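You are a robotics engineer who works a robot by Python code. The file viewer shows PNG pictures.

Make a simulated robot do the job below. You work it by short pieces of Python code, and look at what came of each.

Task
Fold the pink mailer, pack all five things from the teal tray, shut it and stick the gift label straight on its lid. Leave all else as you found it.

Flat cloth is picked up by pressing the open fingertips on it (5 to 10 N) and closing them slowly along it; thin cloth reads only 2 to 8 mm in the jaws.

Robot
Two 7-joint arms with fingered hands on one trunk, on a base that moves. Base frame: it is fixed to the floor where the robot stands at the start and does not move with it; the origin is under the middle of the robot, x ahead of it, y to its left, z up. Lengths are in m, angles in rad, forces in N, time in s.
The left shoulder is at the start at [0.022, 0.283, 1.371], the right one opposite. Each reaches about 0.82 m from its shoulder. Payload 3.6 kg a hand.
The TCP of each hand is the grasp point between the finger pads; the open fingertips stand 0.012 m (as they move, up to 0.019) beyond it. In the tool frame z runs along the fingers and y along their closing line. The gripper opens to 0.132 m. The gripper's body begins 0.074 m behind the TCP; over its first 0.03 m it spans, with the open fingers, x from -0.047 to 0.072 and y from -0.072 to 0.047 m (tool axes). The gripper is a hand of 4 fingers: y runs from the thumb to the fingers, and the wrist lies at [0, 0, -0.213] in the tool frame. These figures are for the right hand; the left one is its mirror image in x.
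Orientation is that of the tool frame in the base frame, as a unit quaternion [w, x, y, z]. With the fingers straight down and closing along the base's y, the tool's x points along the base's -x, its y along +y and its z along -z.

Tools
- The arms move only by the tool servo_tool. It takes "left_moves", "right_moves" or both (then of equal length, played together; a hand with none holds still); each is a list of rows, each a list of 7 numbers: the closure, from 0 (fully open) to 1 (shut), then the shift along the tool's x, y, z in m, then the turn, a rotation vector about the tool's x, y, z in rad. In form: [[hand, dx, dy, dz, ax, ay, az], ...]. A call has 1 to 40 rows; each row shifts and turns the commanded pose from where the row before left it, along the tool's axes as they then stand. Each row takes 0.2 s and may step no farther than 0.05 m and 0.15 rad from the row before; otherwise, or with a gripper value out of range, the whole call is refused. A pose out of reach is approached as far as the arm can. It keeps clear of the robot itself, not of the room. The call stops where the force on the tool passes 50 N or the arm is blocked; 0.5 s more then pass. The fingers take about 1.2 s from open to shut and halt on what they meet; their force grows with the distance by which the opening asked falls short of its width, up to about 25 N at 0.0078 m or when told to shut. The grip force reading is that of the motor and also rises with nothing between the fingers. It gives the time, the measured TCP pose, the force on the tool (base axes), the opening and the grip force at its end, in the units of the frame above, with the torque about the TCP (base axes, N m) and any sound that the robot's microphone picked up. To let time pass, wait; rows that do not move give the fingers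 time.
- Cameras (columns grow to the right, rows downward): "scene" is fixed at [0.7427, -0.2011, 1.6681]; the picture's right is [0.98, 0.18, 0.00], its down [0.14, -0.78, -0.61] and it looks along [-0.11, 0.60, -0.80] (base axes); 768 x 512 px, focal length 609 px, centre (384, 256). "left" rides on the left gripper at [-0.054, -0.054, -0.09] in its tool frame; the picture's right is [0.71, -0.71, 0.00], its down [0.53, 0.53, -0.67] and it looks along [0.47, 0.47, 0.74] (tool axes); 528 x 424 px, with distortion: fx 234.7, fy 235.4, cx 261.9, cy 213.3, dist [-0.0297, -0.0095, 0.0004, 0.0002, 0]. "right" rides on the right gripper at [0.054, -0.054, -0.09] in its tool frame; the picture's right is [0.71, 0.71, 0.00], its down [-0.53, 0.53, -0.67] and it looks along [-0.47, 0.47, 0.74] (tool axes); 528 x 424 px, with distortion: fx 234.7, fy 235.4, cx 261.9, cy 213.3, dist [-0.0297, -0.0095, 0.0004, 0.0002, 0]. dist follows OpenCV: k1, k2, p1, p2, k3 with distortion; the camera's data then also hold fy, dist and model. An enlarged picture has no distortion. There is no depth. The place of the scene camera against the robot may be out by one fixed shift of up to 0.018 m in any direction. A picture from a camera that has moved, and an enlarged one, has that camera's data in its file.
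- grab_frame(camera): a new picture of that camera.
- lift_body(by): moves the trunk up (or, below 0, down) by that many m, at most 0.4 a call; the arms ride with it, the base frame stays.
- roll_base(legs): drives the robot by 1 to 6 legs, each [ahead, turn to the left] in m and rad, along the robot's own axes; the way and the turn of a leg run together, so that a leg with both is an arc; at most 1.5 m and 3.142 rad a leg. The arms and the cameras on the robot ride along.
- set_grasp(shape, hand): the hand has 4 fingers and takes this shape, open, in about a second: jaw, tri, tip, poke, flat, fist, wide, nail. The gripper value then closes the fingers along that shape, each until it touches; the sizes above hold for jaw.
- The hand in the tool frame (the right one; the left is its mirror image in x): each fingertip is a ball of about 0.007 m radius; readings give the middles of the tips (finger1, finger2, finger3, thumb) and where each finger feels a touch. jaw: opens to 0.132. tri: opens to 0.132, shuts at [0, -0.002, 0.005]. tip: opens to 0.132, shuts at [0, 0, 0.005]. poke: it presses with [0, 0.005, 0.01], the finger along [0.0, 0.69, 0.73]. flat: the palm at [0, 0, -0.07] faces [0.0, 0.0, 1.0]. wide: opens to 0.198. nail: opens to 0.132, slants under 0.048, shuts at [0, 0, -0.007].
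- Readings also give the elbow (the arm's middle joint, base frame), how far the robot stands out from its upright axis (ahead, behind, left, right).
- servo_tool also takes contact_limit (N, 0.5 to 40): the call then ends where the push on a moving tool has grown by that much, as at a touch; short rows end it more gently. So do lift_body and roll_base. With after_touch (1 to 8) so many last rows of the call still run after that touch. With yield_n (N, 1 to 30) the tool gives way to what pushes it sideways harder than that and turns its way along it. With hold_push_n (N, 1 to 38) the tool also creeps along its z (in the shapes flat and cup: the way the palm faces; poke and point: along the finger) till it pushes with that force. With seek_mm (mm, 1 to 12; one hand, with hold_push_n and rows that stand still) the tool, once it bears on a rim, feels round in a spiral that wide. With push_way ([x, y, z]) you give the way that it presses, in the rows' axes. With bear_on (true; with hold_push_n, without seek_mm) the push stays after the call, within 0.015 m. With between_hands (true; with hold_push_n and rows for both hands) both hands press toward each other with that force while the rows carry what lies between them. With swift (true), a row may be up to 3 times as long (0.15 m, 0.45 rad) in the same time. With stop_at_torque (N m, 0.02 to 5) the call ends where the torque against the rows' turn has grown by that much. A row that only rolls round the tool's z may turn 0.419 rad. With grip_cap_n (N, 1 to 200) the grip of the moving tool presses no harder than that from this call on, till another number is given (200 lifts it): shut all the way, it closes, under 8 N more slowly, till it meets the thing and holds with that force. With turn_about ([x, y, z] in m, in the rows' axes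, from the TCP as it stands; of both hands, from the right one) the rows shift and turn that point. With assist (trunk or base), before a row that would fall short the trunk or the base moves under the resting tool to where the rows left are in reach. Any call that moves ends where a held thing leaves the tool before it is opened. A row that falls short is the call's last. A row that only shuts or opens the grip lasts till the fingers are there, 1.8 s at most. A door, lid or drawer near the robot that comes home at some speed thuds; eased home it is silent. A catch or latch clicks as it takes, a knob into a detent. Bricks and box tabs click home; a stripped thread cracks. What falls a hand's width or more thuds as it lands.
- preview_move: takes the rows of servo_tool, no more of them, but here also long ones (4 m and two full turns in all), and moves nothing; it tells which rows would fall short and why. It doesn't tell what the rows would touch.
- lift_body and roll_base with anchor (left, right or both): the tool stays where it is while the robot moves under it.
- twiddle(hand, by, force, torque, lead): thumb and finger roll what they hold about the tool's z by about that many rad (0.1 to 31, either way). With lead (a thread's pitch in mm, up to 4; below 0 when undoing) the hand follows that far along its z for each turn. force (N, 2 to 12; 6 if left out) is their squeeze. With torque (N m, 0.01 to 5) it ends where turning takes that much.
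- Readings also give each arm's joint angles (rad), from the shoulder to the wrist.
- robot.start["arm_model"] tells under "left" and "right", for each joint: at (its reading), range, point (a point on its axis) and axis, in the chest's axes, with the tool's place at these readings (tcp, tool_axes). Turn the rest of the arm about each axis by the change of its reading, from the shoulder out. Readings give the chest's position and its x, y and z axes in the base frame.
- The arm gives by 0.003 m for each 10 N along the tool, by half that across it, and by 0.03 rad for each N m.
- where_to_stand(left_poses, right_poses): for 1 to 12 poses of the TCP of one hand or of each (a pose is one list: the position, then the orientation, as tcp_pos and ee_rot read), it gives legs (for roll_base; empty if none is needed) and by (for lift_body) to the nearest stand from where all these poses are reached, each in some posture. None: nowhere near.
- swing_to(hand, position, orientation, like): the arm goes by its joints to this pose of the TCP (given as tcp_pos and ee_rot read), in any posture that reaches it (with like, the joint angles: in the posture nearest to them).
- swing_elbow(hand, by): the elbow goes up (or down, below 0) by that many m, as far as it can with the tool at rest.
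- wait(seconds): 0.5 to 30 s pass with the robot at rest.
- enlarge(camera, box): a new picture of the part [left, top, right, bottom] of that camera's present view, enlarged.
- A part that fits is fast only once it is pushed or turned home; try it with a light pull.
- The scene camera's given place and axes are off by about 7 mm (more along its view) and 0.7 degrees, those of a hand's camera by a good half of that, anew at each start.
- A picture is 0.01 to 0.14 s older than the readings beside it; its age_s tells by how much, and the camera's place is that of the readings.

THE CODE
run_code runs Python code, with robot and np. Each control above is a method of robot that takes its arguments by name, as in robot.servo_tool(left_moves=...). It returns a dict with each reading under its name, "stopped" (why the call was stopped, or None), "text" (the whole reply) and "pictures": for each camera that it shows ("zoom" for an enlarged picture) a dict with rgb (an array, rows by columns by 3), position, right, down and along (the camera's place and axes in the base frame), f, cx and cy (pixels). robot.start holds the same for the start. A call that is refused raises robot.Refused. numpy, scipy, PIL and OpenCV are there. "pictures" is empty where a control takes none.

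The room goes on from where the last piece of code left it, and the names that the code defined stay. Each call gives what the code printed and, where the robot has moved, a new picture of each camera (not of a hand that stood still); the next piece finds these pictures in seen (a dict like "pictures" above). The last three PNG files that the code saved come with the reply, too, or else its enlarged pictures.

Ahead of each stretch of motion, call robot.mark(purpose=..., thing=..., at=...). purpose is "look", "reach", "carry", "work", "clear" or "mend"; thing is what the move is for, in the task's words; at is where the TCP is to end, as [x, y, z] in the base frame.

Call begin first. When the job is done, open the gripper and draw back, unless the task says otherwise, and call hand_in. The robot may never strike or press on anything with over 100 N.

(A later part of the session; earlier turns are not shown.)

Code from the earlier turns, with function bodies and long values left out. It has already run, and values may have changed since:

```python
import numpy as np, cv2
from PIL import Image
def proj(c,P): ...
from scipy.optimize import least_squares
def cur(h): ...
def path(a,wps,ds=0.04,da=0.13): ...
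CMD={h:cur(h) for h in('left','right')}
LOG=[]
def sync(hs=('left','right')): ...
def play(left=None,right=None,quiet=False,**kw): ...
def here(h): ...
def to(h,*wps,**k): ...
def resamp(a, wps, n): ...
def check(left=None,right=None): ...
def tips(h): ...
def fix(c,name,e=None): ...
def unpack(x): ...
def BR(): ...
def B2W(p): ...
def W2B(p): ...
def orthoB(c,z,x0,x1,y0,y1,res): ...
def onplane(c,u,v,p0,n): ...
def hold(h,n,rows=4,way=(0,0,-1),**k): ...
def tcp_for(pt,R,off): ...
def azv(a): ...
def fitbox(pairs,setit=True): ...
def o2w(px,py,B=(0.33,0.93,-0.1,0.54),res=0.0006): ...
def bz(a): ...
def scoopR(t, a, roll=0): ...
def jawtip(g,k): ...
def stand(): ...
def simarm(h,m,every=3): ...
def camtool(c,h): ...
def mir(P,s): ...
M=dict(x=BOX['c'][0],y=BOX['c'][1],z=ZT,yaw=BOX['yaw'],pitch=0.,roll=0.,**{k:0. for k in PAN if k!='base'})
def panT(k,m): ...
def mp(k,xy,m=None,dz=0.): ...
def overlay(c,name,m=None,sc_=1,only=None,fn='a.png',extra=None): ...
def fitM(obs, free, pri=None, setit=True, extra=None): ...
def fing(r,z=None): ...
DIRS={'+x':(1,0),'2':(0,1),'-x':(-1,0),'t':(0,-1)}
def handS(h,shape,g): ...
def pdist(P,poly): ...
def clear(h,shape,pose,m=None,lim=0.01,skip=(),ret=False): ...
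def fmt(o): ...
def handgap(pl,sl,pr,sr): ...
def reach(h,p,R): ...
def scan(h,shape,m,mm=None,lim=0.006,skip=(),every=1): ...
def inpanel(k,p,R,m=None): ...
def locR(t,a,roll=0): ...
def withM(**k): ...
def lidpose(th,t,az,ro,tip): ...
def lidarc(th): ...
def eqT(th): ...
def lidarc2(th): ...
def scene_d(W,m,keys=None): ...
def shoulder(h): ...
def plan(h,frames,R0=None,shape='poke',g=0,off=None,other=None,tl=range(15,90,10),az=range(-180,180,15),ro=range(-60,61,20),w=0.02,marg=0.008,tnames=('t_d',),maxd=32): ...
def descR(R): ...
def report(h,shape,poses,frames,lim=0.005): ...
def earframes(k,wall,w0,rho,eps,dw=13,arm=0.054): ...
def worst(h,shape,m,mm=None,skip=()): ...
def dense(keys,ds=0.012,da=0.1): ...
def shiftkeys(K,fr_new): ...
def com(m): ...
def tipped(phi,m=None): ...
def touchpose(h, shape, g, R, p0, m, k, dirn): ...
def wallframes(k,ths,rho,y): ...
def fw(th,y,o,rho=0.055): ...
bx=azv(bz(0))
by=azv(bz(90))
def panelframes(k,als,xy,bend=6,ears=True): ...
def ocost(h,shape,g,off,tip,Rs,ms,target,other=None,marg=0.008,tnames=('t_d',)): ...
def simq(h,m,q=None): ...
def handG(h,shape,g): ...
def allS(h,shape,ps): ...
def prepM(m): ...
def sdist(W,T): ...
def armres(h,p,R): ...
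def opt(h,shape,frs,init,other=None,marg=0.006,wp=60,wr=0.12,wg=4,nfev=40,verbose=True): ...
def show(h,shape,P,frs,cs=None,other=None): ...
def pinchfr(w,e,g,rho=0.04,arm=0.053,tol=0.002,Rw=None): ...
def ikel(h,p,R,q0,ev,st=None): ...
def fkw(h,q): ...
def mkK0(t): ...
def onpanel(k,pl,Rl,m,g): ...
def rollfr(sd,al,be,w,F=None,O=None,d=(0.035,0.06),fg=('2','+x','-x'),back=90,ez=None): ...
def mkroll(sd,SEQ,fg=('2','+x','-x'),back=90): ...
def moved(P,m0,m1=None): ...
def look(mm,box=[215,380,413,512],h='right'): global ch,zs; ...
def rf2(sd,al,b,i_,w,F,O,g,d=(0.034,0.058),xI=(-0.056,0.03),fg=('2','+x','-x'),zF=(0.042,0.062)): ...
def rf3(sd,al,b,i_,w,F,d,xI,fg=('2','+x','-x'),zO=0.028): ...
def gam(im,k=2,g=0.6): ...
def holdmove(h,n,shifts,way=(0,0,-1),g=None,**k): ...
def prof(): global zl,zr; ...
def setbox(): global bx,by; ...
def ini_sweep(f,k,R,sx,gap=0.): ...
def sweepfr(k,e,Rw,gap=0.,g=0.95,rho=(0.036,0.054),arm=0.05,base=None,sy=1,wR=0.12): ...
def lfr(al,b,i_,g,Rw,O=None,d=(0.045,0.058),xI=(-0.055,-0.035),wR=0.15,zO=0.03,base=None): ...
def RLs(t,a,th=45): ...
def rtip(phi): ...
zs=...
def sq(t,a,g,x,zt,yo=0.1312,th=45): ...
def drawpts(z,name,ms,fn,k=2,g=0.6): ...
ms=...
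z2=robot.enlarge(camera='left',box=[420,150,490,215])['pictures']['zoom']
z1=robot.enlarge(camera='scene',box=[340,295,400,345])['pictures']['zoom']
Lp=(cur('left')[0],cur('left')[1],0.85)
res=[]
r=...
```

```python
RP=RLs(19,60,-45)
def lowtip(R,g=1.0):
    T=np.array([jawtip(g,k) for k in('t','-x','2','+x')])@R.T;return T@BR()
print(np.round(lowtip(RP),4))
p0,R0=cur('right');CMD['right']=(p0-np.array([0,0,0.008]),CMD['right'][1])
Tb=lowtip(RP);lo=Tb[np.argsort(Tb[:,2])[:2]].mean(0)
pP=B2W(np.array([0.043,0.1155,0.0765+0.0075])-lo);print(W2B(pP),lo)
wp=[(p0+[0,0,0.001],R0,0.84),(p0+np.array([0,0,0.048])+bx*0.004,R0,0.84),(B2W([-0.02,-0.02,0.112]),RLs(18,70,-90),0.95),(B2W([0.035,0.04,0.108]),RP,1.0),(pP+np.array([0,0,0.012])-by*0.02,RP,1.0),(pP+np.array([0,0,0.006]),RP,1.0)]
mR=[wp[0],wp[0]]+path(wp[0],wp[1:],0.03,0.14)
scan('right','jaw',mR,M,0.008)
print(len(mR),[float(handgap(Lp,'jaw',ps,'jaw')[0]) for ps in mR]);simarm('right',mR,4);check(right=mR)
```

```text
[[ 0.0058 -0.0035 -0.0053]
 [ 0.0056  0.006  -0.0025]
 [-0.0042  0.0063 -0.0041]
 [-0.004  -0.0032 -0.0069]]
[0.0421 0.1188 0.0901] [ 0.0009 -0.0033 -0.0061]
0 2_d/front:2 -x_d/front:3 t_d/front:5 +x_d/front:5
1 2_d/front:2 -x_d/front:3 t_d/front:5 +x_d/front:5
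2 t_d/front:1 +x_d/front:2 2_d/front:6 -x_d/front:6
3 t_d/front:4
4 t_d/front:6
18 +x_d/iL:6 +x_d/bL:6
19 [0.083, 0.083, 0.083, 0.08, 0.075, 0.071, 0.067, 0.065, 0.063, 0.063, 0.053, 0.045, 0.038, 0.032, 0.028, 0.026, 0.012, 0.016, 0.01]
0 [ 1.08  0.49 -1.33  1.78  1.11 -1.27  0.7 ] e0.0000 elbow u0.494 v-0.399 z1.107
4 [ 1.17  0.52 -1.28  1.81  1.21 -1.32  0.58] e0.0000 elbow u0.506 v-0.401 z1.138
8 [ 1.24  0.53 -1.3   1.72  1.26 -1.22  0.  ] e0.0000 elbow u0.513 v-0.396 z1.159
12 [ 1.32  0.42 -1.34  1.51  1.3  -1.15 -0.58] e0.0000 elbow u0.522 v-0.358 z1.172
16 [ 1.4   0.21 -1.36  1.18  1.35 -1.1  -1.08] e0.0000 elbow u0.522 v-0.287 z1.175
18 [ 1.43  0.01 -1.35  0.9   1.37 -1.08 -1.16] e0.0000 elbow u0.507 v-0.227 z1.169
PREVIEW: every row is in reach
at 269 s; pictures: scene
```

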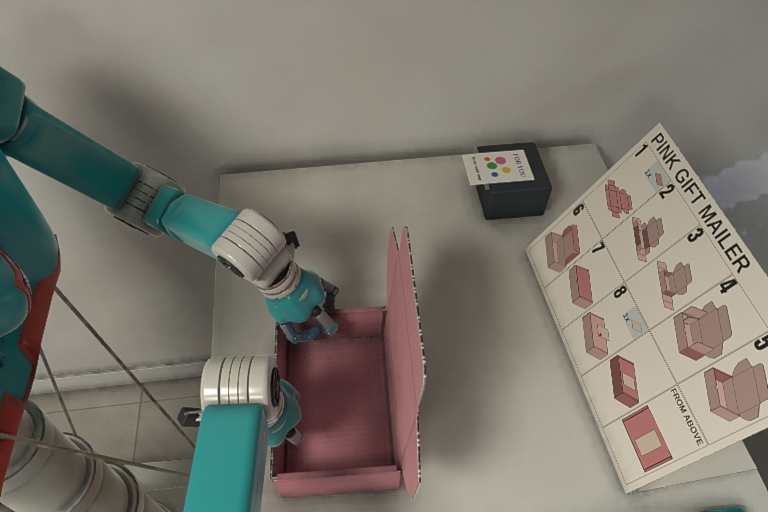

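```python
wp[0]=(wp[0][0],R0,0.8);wp[1]=(p0+np.array([0,0,0.048])-bx*0.001,R0,0.8)
mR=[wp[0],wp[0]]+path(wp[0],wp[1:],0.03,0.14)
robot.mark(purpose='reach',thing='pink mailer (top of the left wall)',at=[float(x) for x in wp[-1][0]])
if check(right=mR): play(right=mR,grip_cap_n=200)
print(np.round([W2B(t) for t in tips('right')],4))
look(M,[280,250,430,383],'right')
```

```text
PREVIEW: every row is in reach
t 273.1 stopped: None
left p [0.5759, 0.2542, 0.8645] F [-6.9, 0.1, 30.4] T [0.12, 0.18, -0.19] gap 0.0318 ff 25.0 q [0.464, 0.234, -0.595, 1.868, 0.234, -1.798, -1.606] elbow [0.2761 0.3718 0.9536] v=0.277
right p [0.6295, 0.2718, 0.9166] F [0.1, -0.8, -0.5] T [-0.01, -0.03, -0.03] gap 0.0 ff 24.5 q [1.428, 0.028, -1.337, 0.939, 1.356, -1.107, -1.14] elbow [ 0.5573 -0.0713  1.1684] v=-0.228
  > left_touch: [[-0.0134, 0.0039, 0.0071], [-0.0031, 0.0072, 0.004], [0.0079, -0.0035, 0.0038], [0.0018, -0.0117, 0.0014]]
  > right joints allow a turn about the tool's z of: [1.222, -1.745]
[[0.0351 0.1161 0.0893]
 [0.0357 0.1227 0.091 ]
 [0.0424 0.1227 0.0927]
 [0.0426 0.1159 0.0898]]
at 273 s; pictures: scene, right, a.png, b.png
```

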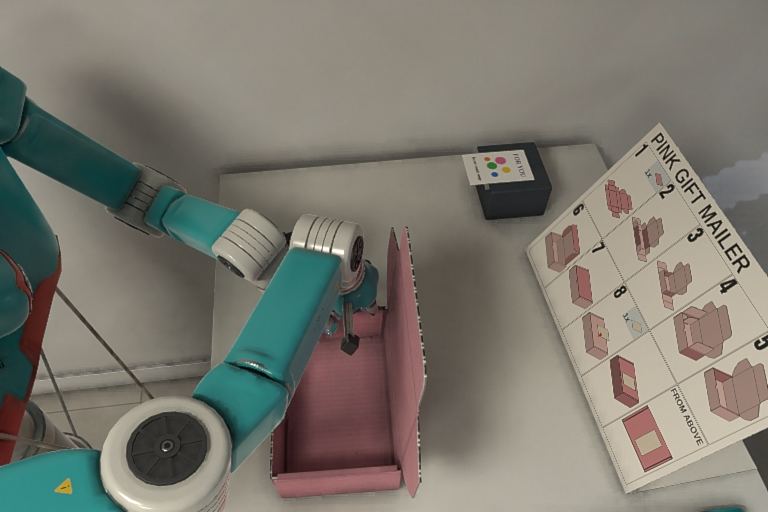

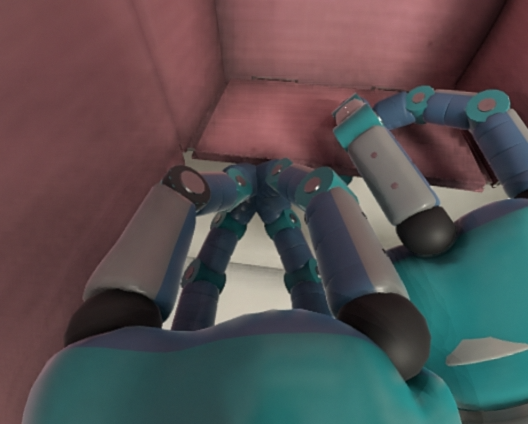

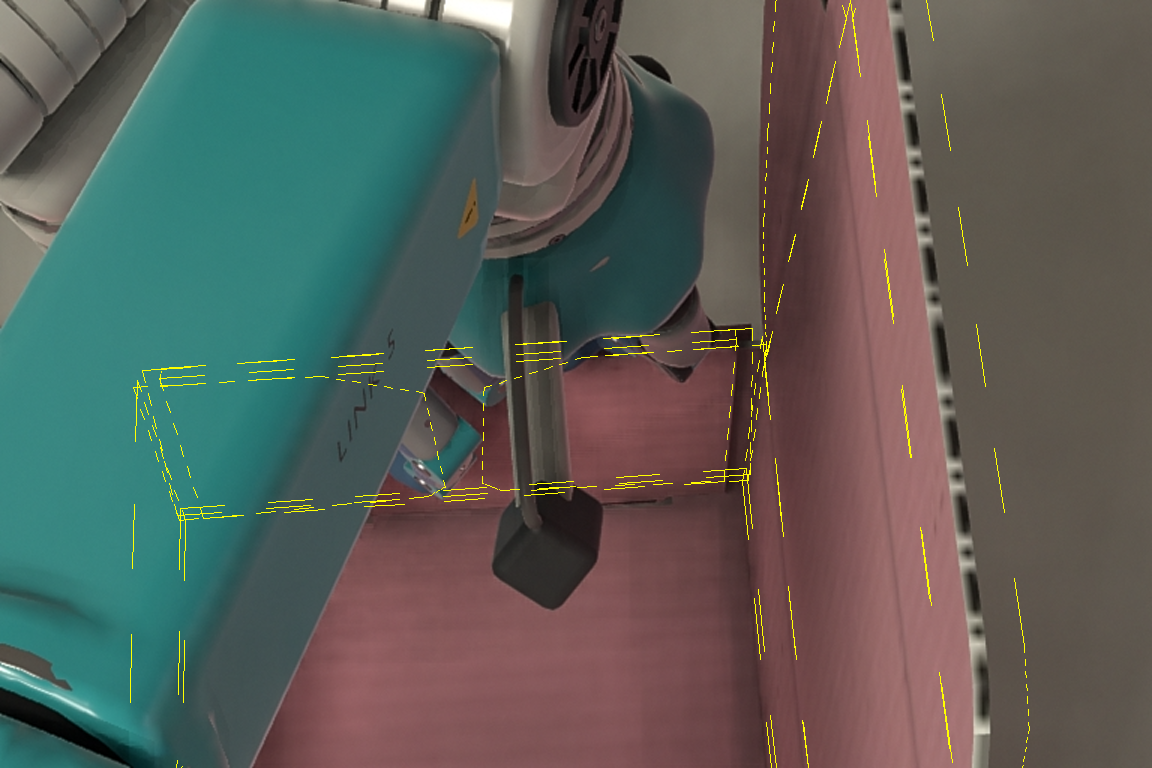

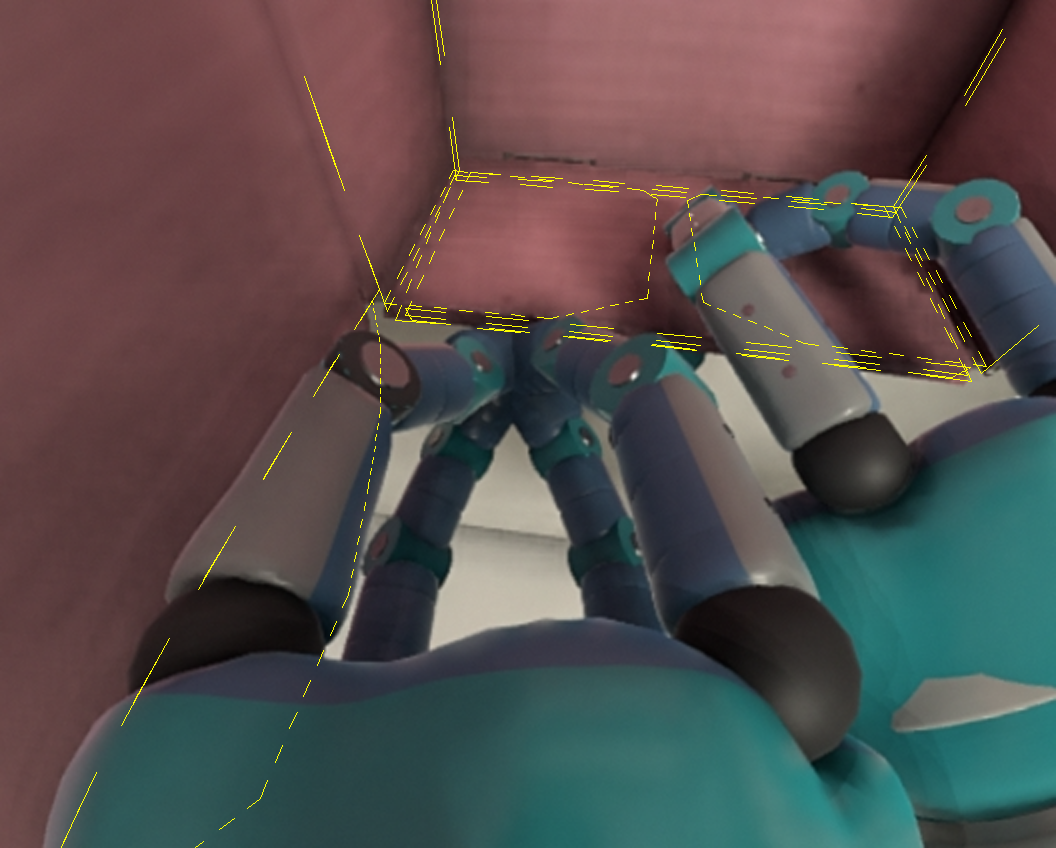

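```python
robot.mark(purpose='work',thing='pink mailer (press the top of the left wall down)',at=[float(x) for x in pP-[0,0,0.003]])
p1=CMD['right'][0]
r=play(right=to('right',(p1-np.array([0,0,0.010])-by*0.001,RP,1.0),ds=0.003),contact_limit=2.5)
print(np.round([W2B(t) for t in tips('right')],4))
if r['stopped']:
    r=holdmove('right',35,[-by*0.002]*4+[np.zeros(3)]*4)
    print([l for l in r['text'].split('\n') if not l.startswith(('left_','right_'))])
    print(np.round([W2B(t) for t in tips('right')],4));print(np.round([W2B(t) for t in tips('left')],4))
z2=robot.enlarge(camera='left',box=[420,150,490,215])['pictures']['zoom'];drawpts(z2,'left',ms,'b.png')
z3=robot.enlarge(camera='right',box=[170,50,330,180])['pictures']['zoom'];Image.fromarray(gam(z3['rgb'],2,0.6)).save('a.png')
```

```text
t 274.4 stopped: stopped in row 4 (right hand): the force on the tool changed by as much as was asked; the commanded pose now lies on the row's line, as far along as the tool got
left p [0.5759, 0.2542, 0.8645] F [-3.6, 2.0, 30.7] T [0.14, 0.17, -0.23] gap 0.0318 ff 25.2 q [0.464, 0.234, -0.595, 1.869, 0.234, -1.796, -1.606] elbow [0.2747 0.374  0.9548] v=0.279
right p [0.6326, 0.2728, 0.9114] F [-0.3, 0.1, 1.6] T [-0.01, 0.0, -0.04] gap 0.0 ff 24.9 q [1.417, 0.021, -1.337, 0.922, 1.351, -1.098, -1.152] elbow [ 0.5564 -0.0724  1.1598] v=-0.229
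  > left_touch: [[-0.0136, 0.0034, 0.0072], [-0.003, 0.0066, 0.0037], [0.0079, -0.0041, 0.0044], [0.0025, -0.0118, 0.0012]]
  > right joints allow a turn about the tool's z of: [1.396, -1.745]
  > stopped in row 4 (right hand): the force on the tool changed by as much as was asked; the commanded pose now lies on the row's line, as far along as the tool got
[[0.0383 0.1163 0.0841]
 [0.0389 0.1229 0.0858]
 [0.0457 0.1228 0.0875]
 [0.0459 0.1161 0.0846]]
t 276.2 stopped: None
left p [0.5757, 0.2539, 0.8627] F [-0.9, 2.3, 30.5] T [0.23, 0.17, -0.37] gap 0.0323 ff 24.9 q [0.464, 0.236, -0.599, 1.861, 0.23, -1.785, -1.609] elbow [0.2747 0.374  0.9548] v=0.279
right p [0.6332, 0.2698, 0.9079] F [-0.9, 7.5, 34.1] T [0.03, -0.07, 0.0] gap 0.0 ff 25.4 q [1.4, 0.038, -1.339, 0.944, 1.332, -1.072, -1.152] elbow [ 0.5578 -0.0783  1.1578] v=-0.235
  > left_touch: [[-0.0131, 0.0026, 0.0061], [-0.0027, 0.0078, 0.0042], [0.0074, -0.0032, 0.0052], [0.0021, -0.0111, -0.0002]]
  > right joints allow a turn about the tool's z of: [1.571, -1.745]
  > heard: click, click
['time: 276.2', "right joints allow a turn about the tool's z of: [1.571, -1.745]", 'trunk travel left (down, up): [-0.495, 0.181]', 'robot x, y, heading: [0.1912, 0.0074, 0.288]', 'stands out: [0.534, 0.261, 0.392, 0.354]', 'chest position: [0.1847, 0.0065, 1.2178]', 'chest axes: [[0.9584, 0.2852, -0.0072], [-0.2852, 0.9585, 0.0001], [0.0069, 0.002, 1.0]]', 'heard: click, click']
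[[0.0382 0.1133 0.0805]
 [0.0388 0.1199 0.0823]
 [0.0468 0.121  0.0839]
 [0.0451 0.114  0.082 ]]
[[-0.028   0.126   0.038 ]
 [-0.0266  0.107   0.0387]
 [-0.0107  0.1069  0.0443]
 [-0.0085  0.1243  0.0449]]
at 276 s; pictures: scene, right, b.png, a.png
```

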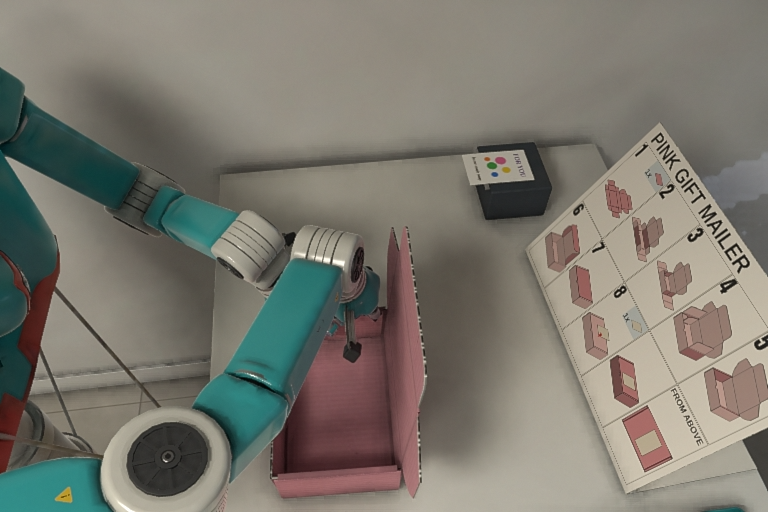

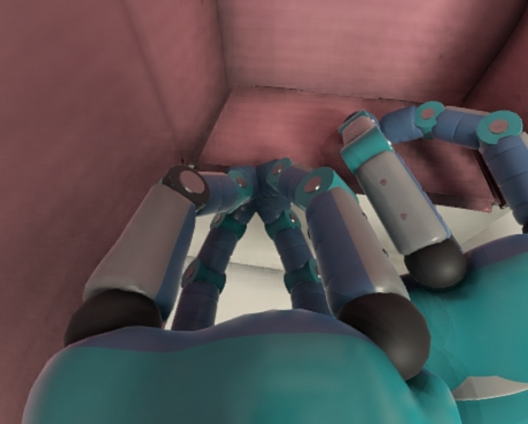

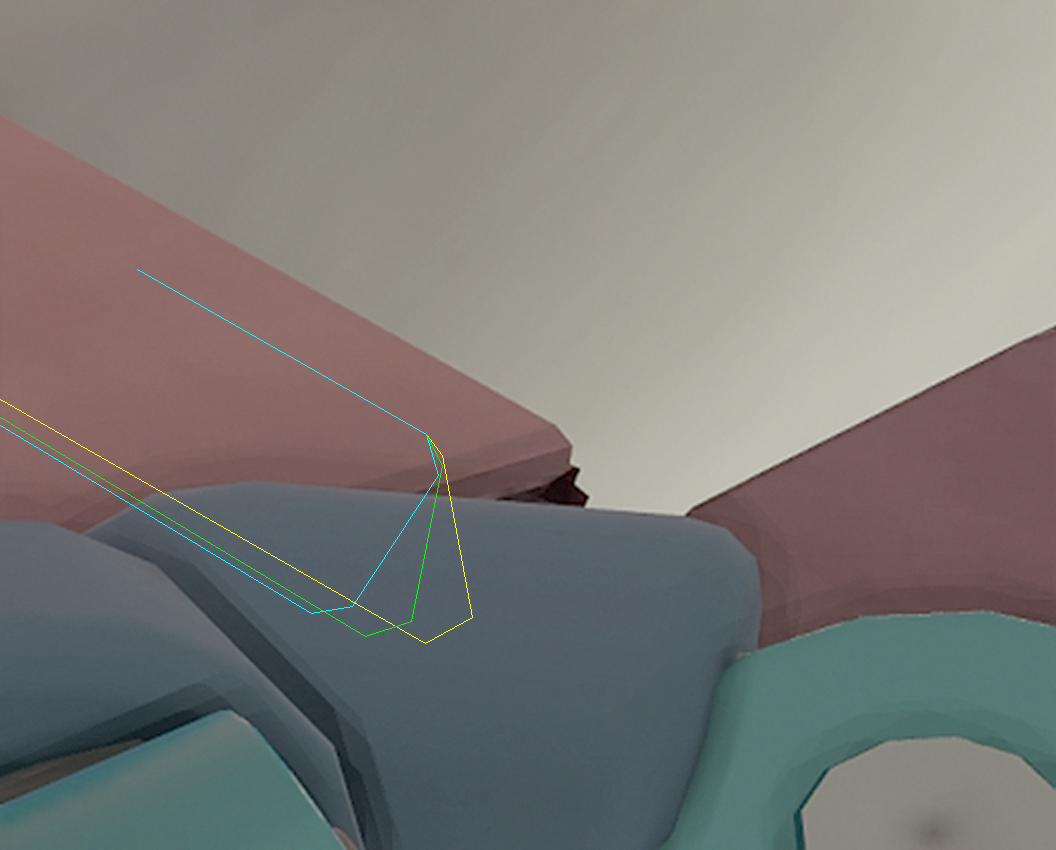

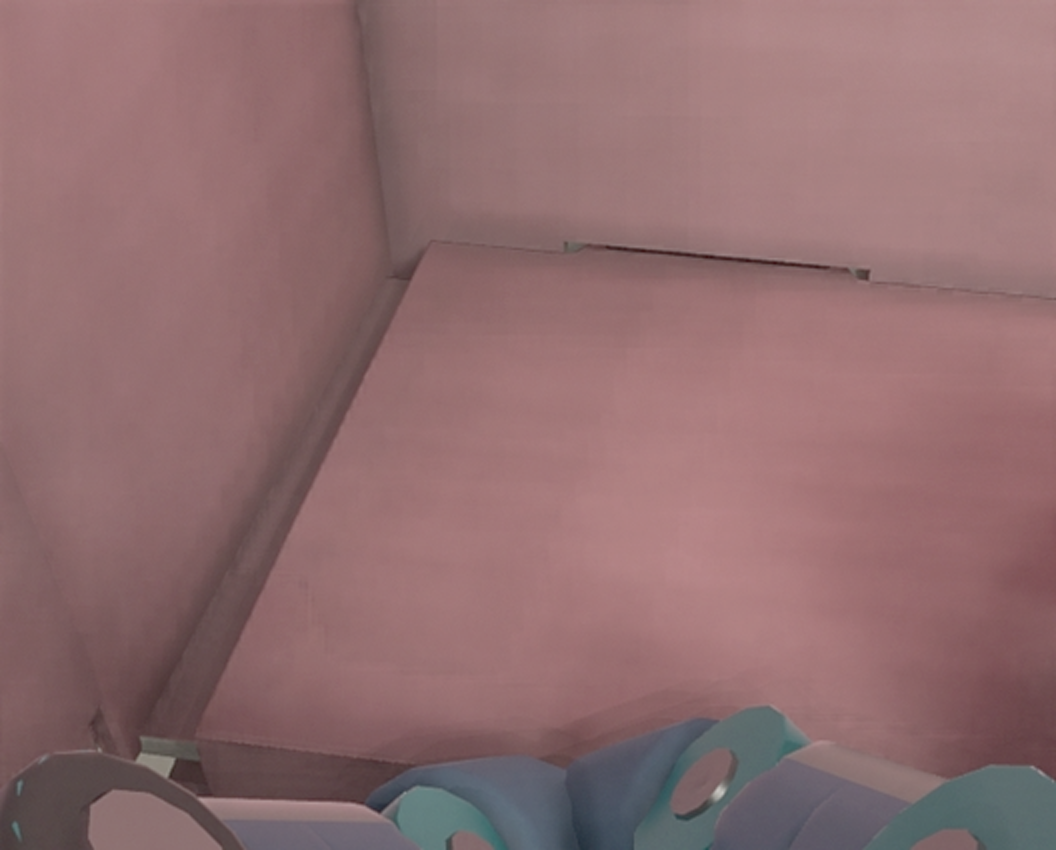

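```python
print([(r.get('time'),r['heard']) for r in LOG if 'heard' in r])
M.update(oL=90,bL=90,iL=90,lid=-1.0)
look(M,[255,420,425,512],'right')
z1=robot.enlarge(camera='scene',box=[265,455,345,508])['pictures']['zoom'];Image.fromarray(gam(z1['rgb'],1.5,0.7)).save('b.png')
z1=robot.enlarge(camera='scene',box=[345,452,425,505])['pictures']['zoom'];Image.fromarray(gam(z1['rgb'],1.5,0.7)).save('c.png')
```

```text
[(276.2, 'click, click')]
at 276 s; pictures: a.png, b.png, c.png
```

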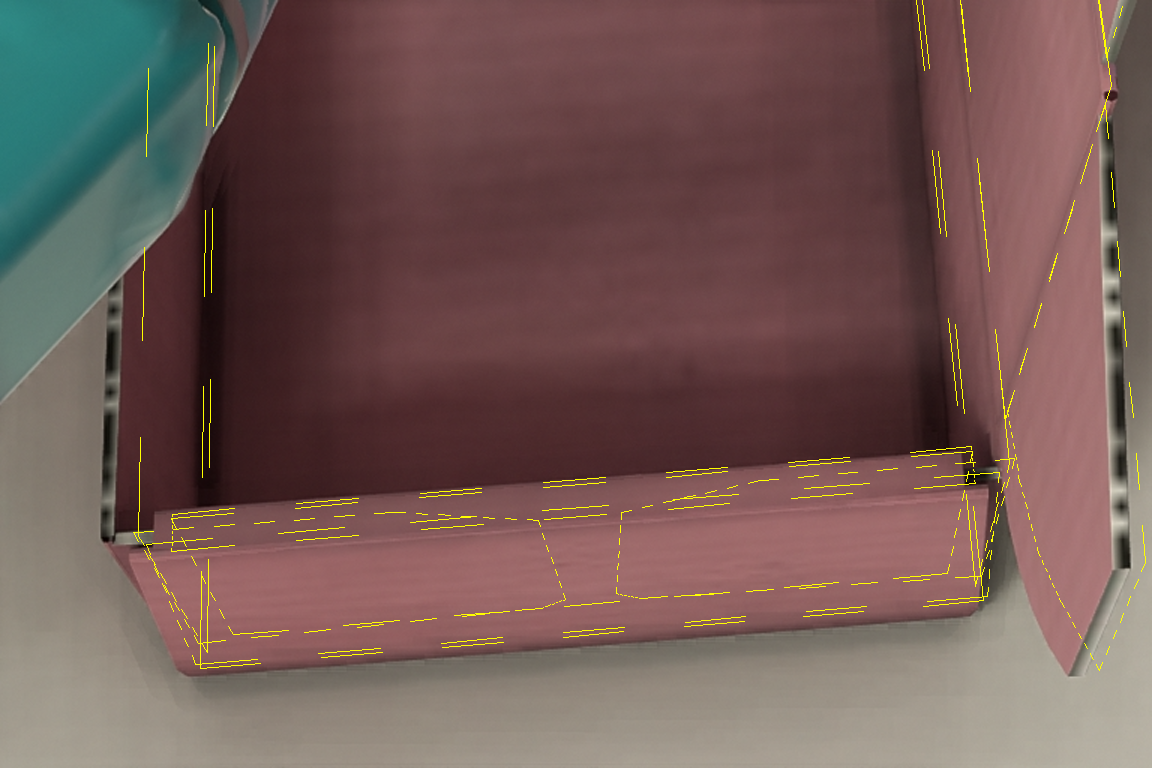

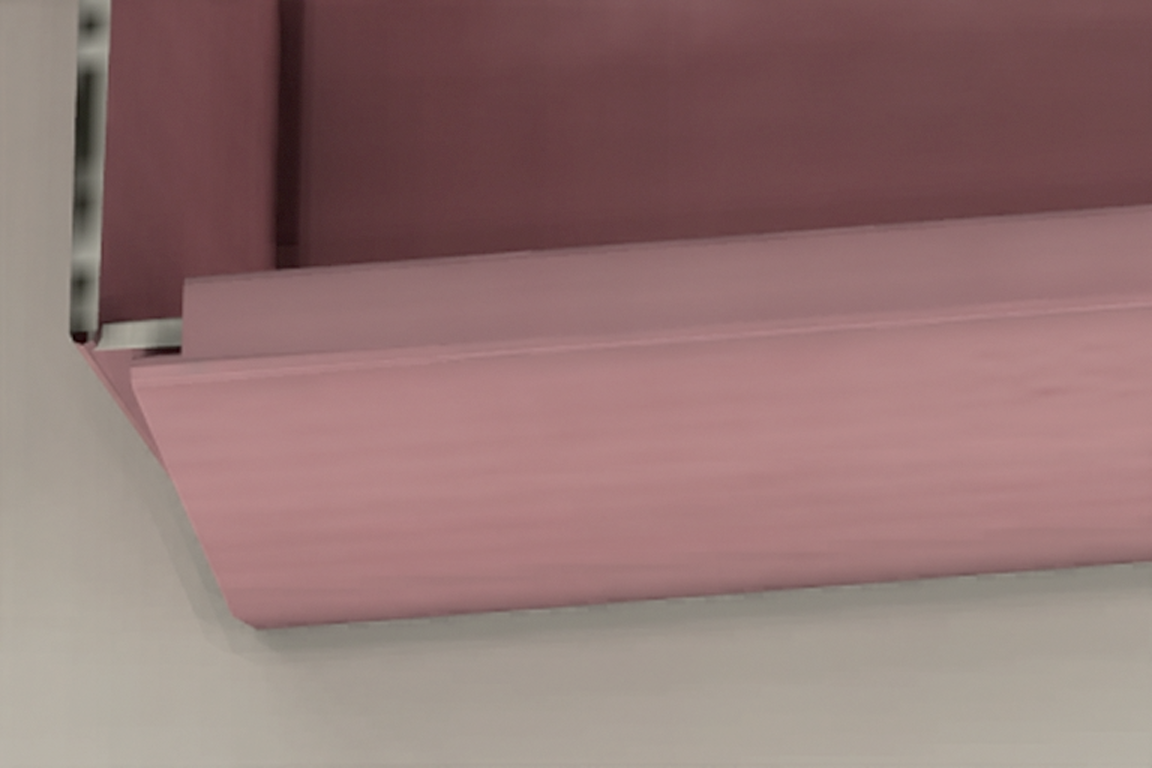

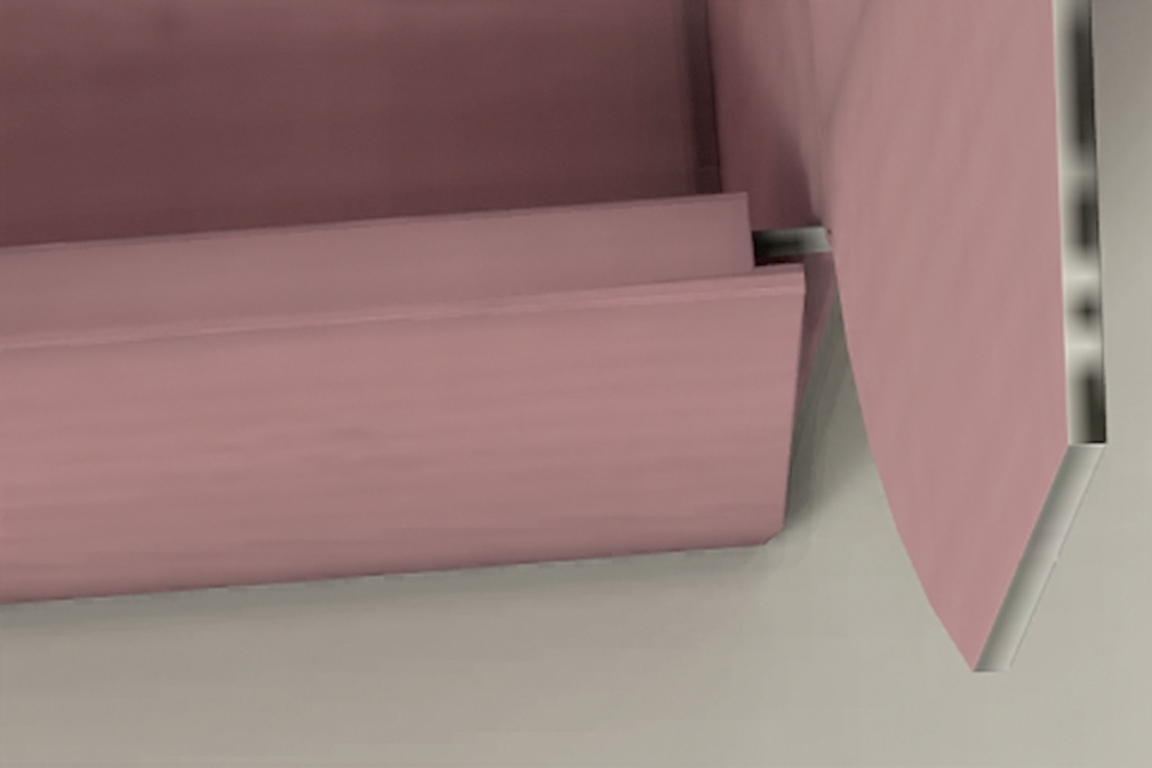

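```python
def Pt(k,xy,dz=0): return (k,xy,dz)
def fitP(obs,free,pri=None,setit=True):
    # obs: (camera dict, name, u, v, panel, flat xy, dz)
    cs=[fix(o[0],o[1]) for o in obs];x0=np.array([M[k] for k in free],float);sc0=np.array([0.01 if k in 'xyz' else 5. for k in free])
    def rs(x):
        m=dict(M);m.update(zip(free,x));o=[]
        for c,ob in zip(cs,obs):
            P=mp(ob[4],ob[5],m,ob[6] if len(ob)>6 else 0);o+=list((proj(c,P)[0]-ob[2:4])/c['f']*np.linalg.norm(P-c['position'])*1000)
        o+=list((x-x0)/sc0*0.02)
        for k,(v,s) in (pri or {}).items(): o.append((m[k]-v)/s)
        return np.array(o)
    so=least_squares(rs,x0,x_scale=sc0,loss='soft_l1',f_scale=1.5)
    print({k:round(float(v),4 if k in 'xyz' else 1) for k,v in zip(free,so.x)},'res mm',np.round(so.fun[:2*len(obs)],1))
    if setit: M.update(zip(free,so.x));setbox()
s=1/1.5
obs=[(zs,'scene',131*s,558*s,'oR',(-0.0775,-0.1934),-0.0024),(zs,'scene',990*s,490*s,'oR',(0.0775,-0.1934),-0.0024),(zs,'scene',180*s,670*s,'oR',(-0.0775,-0.1202),-0.0024),(zs,'scene',980*s,606*s,'oR',(0.0775,-0.1202),-0.0024),
(zs,'scene',156*s,513*s,'bR',(-0.073,-0.2),-0.0024),(zs,'scene',965*s,450*s,'bR',(0.073,-0.2),-0.0024),(zs,'scene',113*s,540*s,'front',(-0.1485,-0.117),0),(zs,'scene',1070*s,676*s,'flR',(0.27,-0.1735),0),(zs,'scene',1115*s,570*s,'flR',(0.27,-0.1735),0)][:7]
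fitP(obs,['x','y','yaw','front'])
overlay(zs,'scene',M,sc_=1.5,fn='a.png')
```

```text
{'x': 0.6219, 'y': 0.1469, 'yaw': 15.1, 'front': 85.1} res mm [ 0.4 -0.  -0.3 -0.2  0.8  1.5 -0.5  1.2  0.5 -0.6 -0.9 -0.8 -0.  -0.5]
at 276 s; pictures: a.png
```

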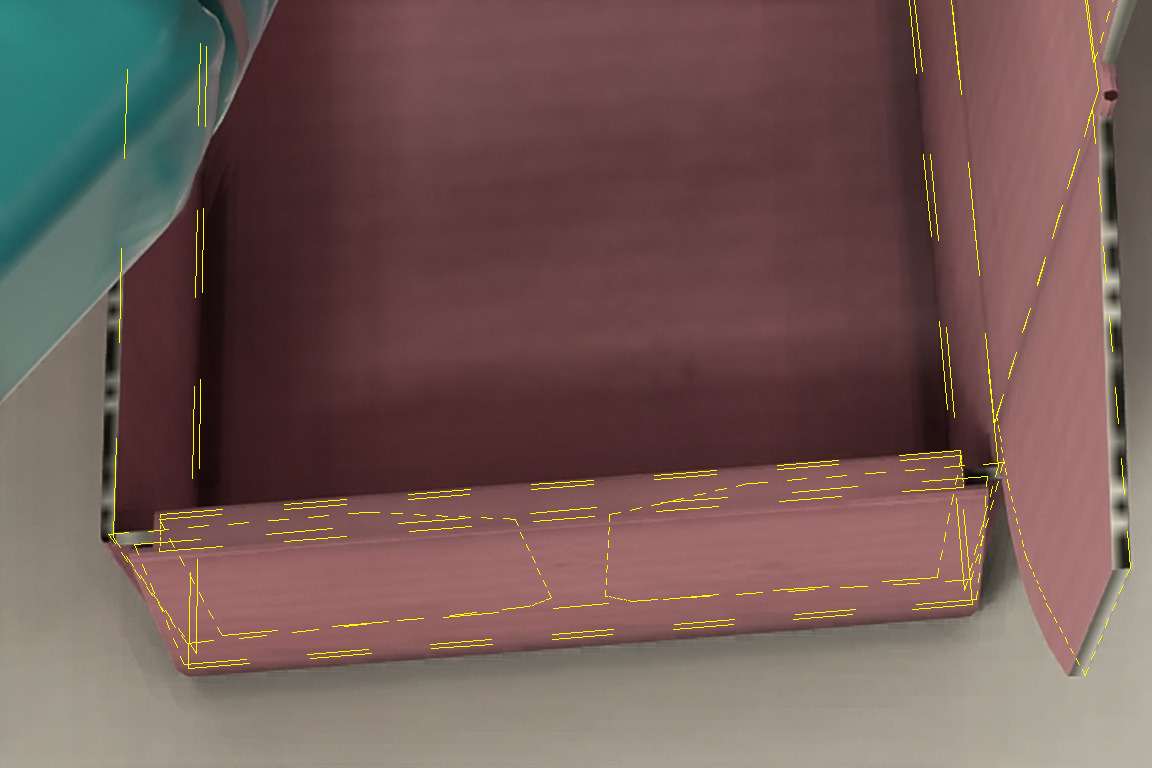

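```python
pr0,Rr0=cur('right');pl0,Rl0=cur('left')
RQ=RLs(20,0,-45);LQ=RLs(20,-58,45)
Tb=lowtip(LQ);lo=Tb[np.argsort(Tb[:,2])[:2]].mean(0);pQ=B2W(np.array([0.042,-0.1155,0.0745+0.0075])-lo)
r0=(pr0-np.array([0,0,0.015]),CMD['right'][1],1.0);l0=(pl0-np.array([0,0,0.013]),CMD['left'][1],1.0)
wr=[(pr0+[0,0,0.008],Rr0,1.0),(B2W([0.036,0.05,0.108]),Rr0,0.9),(B2W([0.0,-0.06,0.108]),RLs(18,25,-45),0.68),(B2W([-0.015,-0.117,0.098]),RQ,0.68),(B2W([-0.017,-0.117,0.07]),RQ,0.68),(B2W([-0.017,-0.117,0.0395]),RQ,0.68)]
mR=path(r0,wr,0.03,0.13)
wl=[(pl0,Rl0,0.72),(pl0+[0,0,0.001],Rl0,0.72),(pl0+[0,0,0.002],Rl0,0.72),(B2W([-0.018,0.116,0.099]),RLs(26,-5,45),0.72),(B2W([-0.005,0.07,0.108]),RLs(26,-30,45),0.85),(B2W([0.02,0.02,0.108]),RLs(24,-50,45),1.0)]
mL=[wl[0],wl[1],wl[2]]+resamp(wl[2],wl[3:],len(mR)-3)
print(len(mR),len(mL));scan('right','jaw',mR,M,0.006);print('L');scan('left','jaw',mL,M,0.006)
print([float(handgap(a,'jaw',b,'jaw')[0]) for a,b in zip(mL,mR)])
simarm('right',mR,4);simarm('left',mL,2)
mL2=path(mL[-1],[(B2W([0.036,-0.04,0.105]),LQ,1.0),(pQ+np.array([0,0,0.012])+by*0.02,LQ,1.0),(pQ+np.array([0,0,0.005]),LQ,1.0)],0.03,0.13)
Rp=(B2W([-0.017,-0.117,0.0395]),RQ,0.85)
scan('left','jaw',mL2,M,0.008);print([handgap(a,'jaw',Rp,'jaw') for a in mL2]);simarm('left',mL+mL2,3)
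```

```text
13 13
L
0 t_d/oL:4 -x_d/oL:5
1 t_d/oL:4 -x_d/oL:5
2 t_d/oL:4 -x_d/oL:5
3 t_d/oL:4 -x_d/oL:5
4 -x_d/oL:5 -x_d/bL:6
[0.006, 0.01, 0.007, 0.01, 0.024, 0.05, 0.07, 0.077, 0.092, 0.111, 0.102, 0.085, 0.074]
0 [ 1.4   0.04 -1.33  0.95  1.34 -1.08 -1.15] e0.0000 elbow u0.509 v-0.235 z1.164
4 [ 1.36  0.37 -1.37  1.44  1.26 -1.13 -0.97] e0.0000 elbow u0.524 v-0.338 z1.177
8 [ 1.36  0.63 -1.49  1.86  1.07 -1.27 -0.73] e0.0000 elbow u0.515 v-0.415 z1.198
12 [ 1.26  0.62 -1.6   1.85  0.9  -1.25 -0.67] e0.0000 elbow u0.507 v-0.420 z1.164
0 [ 0.46  0.23 -0.6   1.85  0.23 -1.78 -1.61] e0.0000 elbow u0.366 v0.278 z0.955
2 [ 0.46  0.23 -0.6   1.86  0.23 -1.79 -1.61] e0.0000 elbow u0.367 v0.278 z0.955
4 [ 0.47  0.24 -0.57  1.96  0.24 -1.84 -1.6 ] e0.0000 elbow u0.372 v0.281 z0.958
6 [ 0.49  0.23 -0.54  2.    0.27 -1.86 -1.59] e0.0002 elbow u0.377 v0.276 z0.961
8 [ 0.51  0.17 -0.49  1.94  0.34 -1.81 -1.6 ] e0.0000 elbow u0.382 v0.258 z0.962
10 [ 0.56  0.11 -0.46  1.83  0.4  -1.79 -1.6 ] e0.0000 elbow u0.394 v0.238 z0.969
12 [ 0.64  0.04 -0.42  1.67  0.46 -1.76 -1.61] e0.0000 elbow u0.411 v0.213 z0.984
5 -x_d/bR:5 -x_d/iR:5 -x_d/oR:6 t_d/bR:7 t_d/iR:7 t_d/oR:8
[(np.float64(0.056), '2_m', 'body'), (np.float64(0.039), '2_m', 'body'), (np.float64(0.025), '2_m', 'body'), (np.float64(0.009), '2_p', 'body'), (np.float64(0.011), '2_p', 'body'), (np.float64(0.005), '-x_m', '-x_p')]
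0 [ 0.46  0.23 -0.6   1.85  0.23 -1.78 -1.61] e0.0000 elbow u0.366 v0.278 z0.955
3 [ 0.47  0.24 -0.59  1.91  0.23 -1.81 -1.6 ] e0.0000 elbow u0.369 v0.280 z0.956
6 [ 0.49  0.23 -0.54  2.    0.27 -1.86 -1.59] e0.0002 elbow u0.377 v0.276 z0.961
9 [ 0.53  0.14 -0.47  1.9   0.37 -1.8  -1.6 ] e0.0000 elbow u0.386 v0.250 z0.964
12 [ 0.64  0.04 -0.42  1.67  0.46 -1.76 -1.61] e0.0000 elbow u0.411 v0.213 z0.984
15 [ 0.81 -0.08 -0.43  1.37  0.45 -1.71 -1.58] e0.0000 elbow u0.437 v0.164 z1.018
18 [ 0.95 -0.24 -0.46  1.06  0.41 -1.54 -1.54] e0.0000 elbow u0.442 v0.108 z1.052
at 276 s; pictures: none, as the robot has not moved
```

```python
wr=[(pr0+[0,0,0.008],Rr0,1.0),(B2W([0.04,0.05,0.108]),Rr0,0.9),(B2W([0.0,-0.06,0.108]),RLs(18,25,-45),0.68),(B2W([-0.018,-0.117,0.098]),RQ,0.68),(B2W([-0.0195,-0.117,0.07]),RQ,0.68),(B2W([-0.0195,-0.117,0.042]),RQ,0.68)]
mR=path(r0,wr,0.028,0.13)
wl=[(pl0-[0,0,0.006],Rl0,1.0),(pl0,Rl0,1.0),(pl0,Rl0,0.72),(pl0,Rl0,0.72),(B2W([-0.018,0.116,0.099]),RLs(26,-5,45),0.72),(B2W([-0.005,0.07,0.108]),RLs(26,-30,45),0.85),(B2W([0.025,0.01,0.108]),RLs(24,-52,45),1.0)]
mL=wl[:4]+resamp(wl[3],wl[4:],len(mR)-4)
print([float(handgap(a,'jaw',b,'jaw')[0]) for a,b in zip(mL,mR)])
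CMD['right']=r0[:2];CMD['left']=l0[:2]
robot.mark(purpose='reach',thing='pink mailer (right wall, whose tabs have not clicked yet)',at=[float(x) for x in wr[-1][0]])
if check(left=mL,right=mR): play(left=mL,right=mR)
print(np.round([W2B(t) for t in tips('right')],4),W2B(cur('left')[0]),W2B(cur('right')[0]))
z1=robot.enlarge(camera='scene',box=[275,290,405,360])['pictures']['zoom'];Image.fromarray(gam(z1['rgb'],1.5,0.7)).save('a.png')
ch=robot.grab_frame(camera='left')['pictures']['left'];overlay(ch,'left',M,sc_=2,fn='b.png')
```

```text
[0.012, 0.012, 0.01, 0.017, 0.024, 0.039, 0.06, 0.077, 0.082, 0.086, 0.095, 0.103, 0.092, 0.075, 0.066]
PREVIEW: every row is in reach
t 279.7 stopped: None
left p [0.6462, 0.1664, 0.927] F [0.5, 0.0, 0.3] T [0.0, 0.01, 0.01] gap 0.0 ff 12.8 q [0.679, 0.03, -0.419, 1.623, 0.473, -1.744, -1.595] elbow [0.3457 0.32   0.9877] v=0.207
right p [0.6346, 0.0228, 0.863] F [0.2, -0.2, 0.6] T [-0.01, -0.01, 0.02] gap 0.0415 ff 0.0 q [1.271, 0.635, -1.585, 1.881, 0.915, -1.295, -0.672] elbow [ 0.6081 -0.2587  1.162 ] v=-0.423
  > left joints allow a turn about the tool's z of: [1.92, -0.698]
  > right joints allow a turn about the tool's z of: [4.887, -2.967]
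[[-0.0365 -0.1432  0.0315]
 [-0.0367 -0.1039  0.0296]
 [ 0.0007 -0.1035  0.0428]
 [ 0.0007 -0.143   0.0432]] [0.0286 0.0125 0.1055] [-0.02   -0.1232  0.0415]
at 280 s; pictures: scene, right, left, a.png, b.png
```

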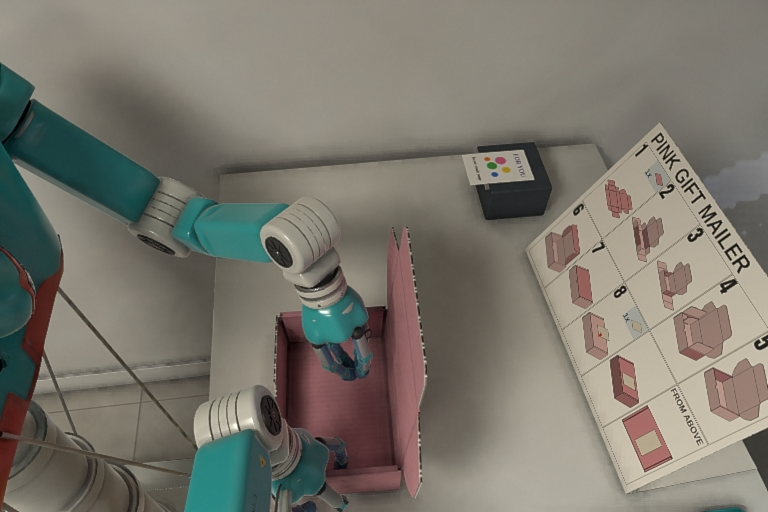

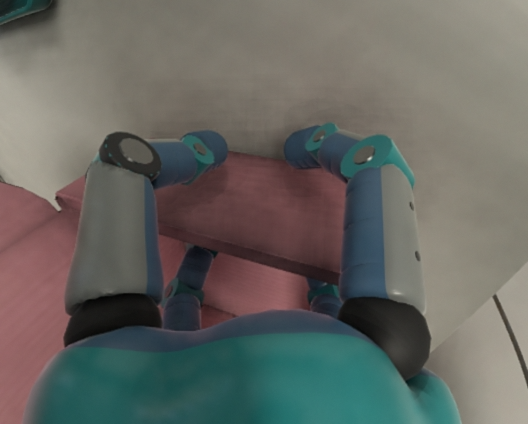

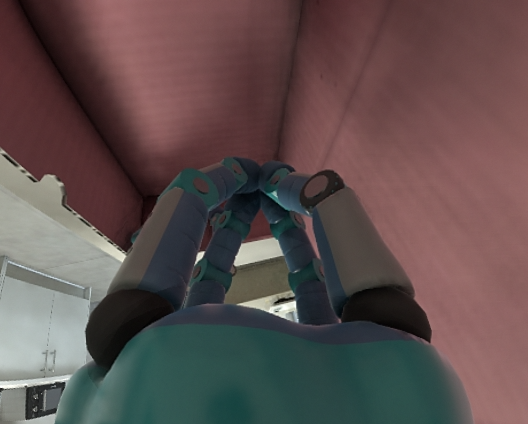

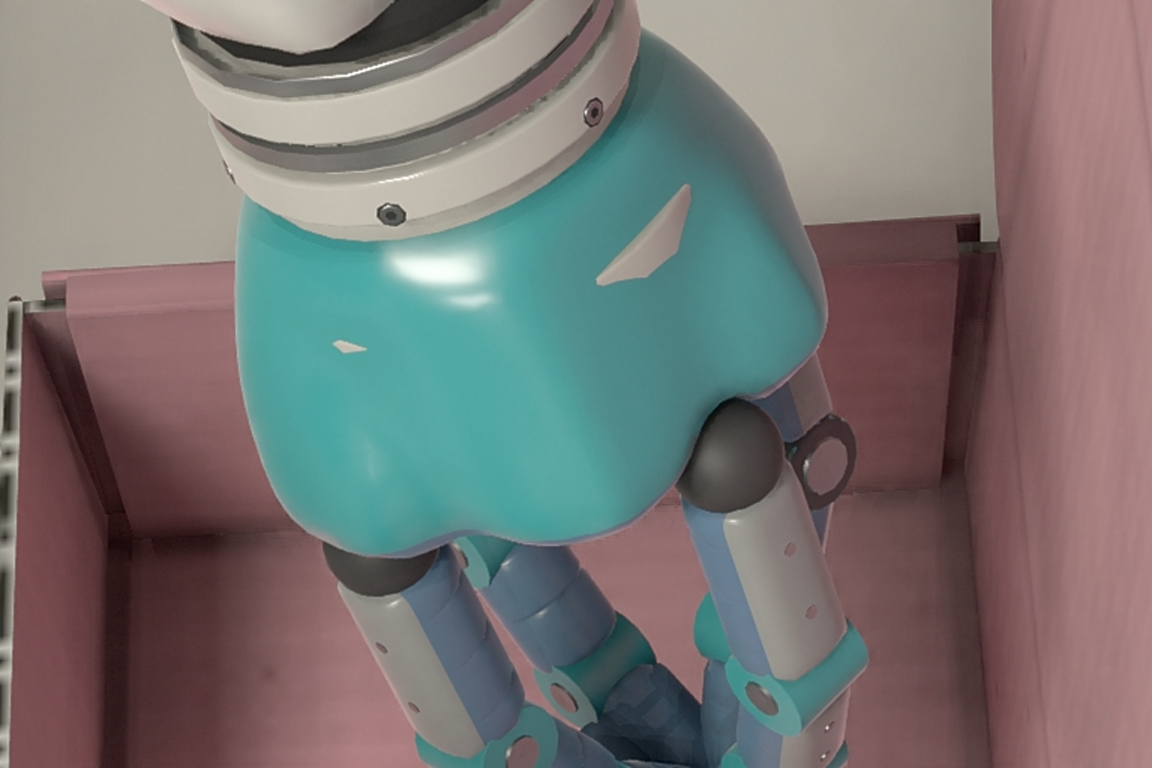

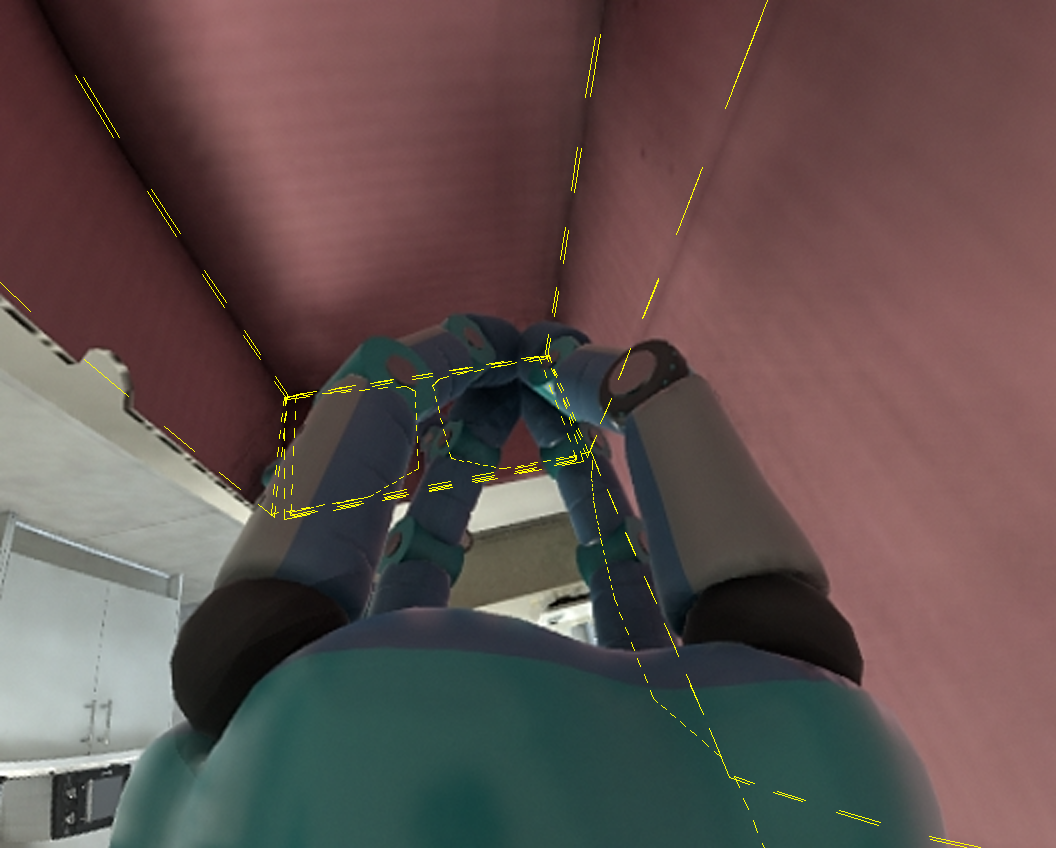

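```python
sync()
Tb=lowtip(LQ);lo=Tb[np.argsort(Tb[:,2])[:2]].mean(0);pQ=B2W(np.array([0.044,-0.1155,0.0745+0.0075])-lo)
pq=B2W([-0.02,-0.1172,0.041])
mL2=path(here('left'),[(B2W([0.04,-0.04,0.104]),LQ,1.0),(pQ+np.array([0,0,0.012])+by*0.02,LQ,1.0),(pQ+np.array([0,0,0.006]),LQ,1.0)],0.024,0.13)
mR=[(pq,RQ,g) for g in(0.72,0.8,0.9,1.0)]
print([float(handgap(a,'jaw',(pq,RQ,0.85),'jaw')[0]) for a in mL2])
robot.mark(purpose='work',thing='pink mailer (press the right inner wall out against the ears)',at=[float(x) for x in pq])
if check(left=mL2,right=mR): play(left=mL2,right=mR,grip_cap_n=25)
print(np.round([W2B(t) for t in tips('right')],4));print(np.round([W2B(t) for t in tips('left')],4))
z3=robot.enlarge(camera='left',box=[130,50,370,230])['pictures']['zoom'];Image.fromarray(gam(z3['rgb'],2,0.6)).save('a.png')
z2=robot.enlarge(camera='right',box=[40,160,130,235])['pictures']['zoom'];Image.fromarray(gam(z2['rgb'],2,0.6)).save('b.png')
```

```text
[0.054, 0.041, 0.029, 0.018, 0.012, 0.015, 0.01]
PREVIEW: every row is in reach
t 281.9 stopped: None
left p [0.6948, 0.0437, 0.9137] F [-0.2, -0.3, 0.0] T [-0.01, 0.0, 0.01] gap 0.0 ff 25.2 q [1.037, -0.113, -0.675, 1.079, 0.641, -1.48, -1.396] elbow [0.4096 0.2636 1.0665] v=0.135
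right p [0.6336, 0.0285, 0.8631] F [-0.4, 0.0, 0.0] T [0.0, 0.04, 0.01] gap 0.0196 ff 25.1 q [1.264, 0.634, -1.581, 1.892, 0.885, -1.279, -0.656] elbow [ 0.6087 -0.2615  1.1639] v=-0.425
  > right_touch: [[0.0108, 0.0034, 0.0065], [0.0031, 0.0097, 0.0055], [-0.0104, -0.0027, 0.0069], [-0.0026, -0.009, 0.0034]]
  > left joints allow a turn about the tool's z of: [1.745, -0.349]
  > right joints allow a turn about the tool's z of: [4.887, -3.142]
[[-0.0259 -0.1251  0.036 ]
 [-0.0263 -0.1079  0.0363]
 [-0.0097 -0.1087  0.0416]
 [-0.0107 -0.125   0.0412]]
[[ 0.0404 -0.1151  0.0858]
 [ 0.0404 -0.1234  0.0883]
 [ 0.0484 -0.1235  0.0885]
 [ 0.0484 -0.1166  0.0873]]
at 282 s; pictures: scene, right, left, a.png, b.png
```

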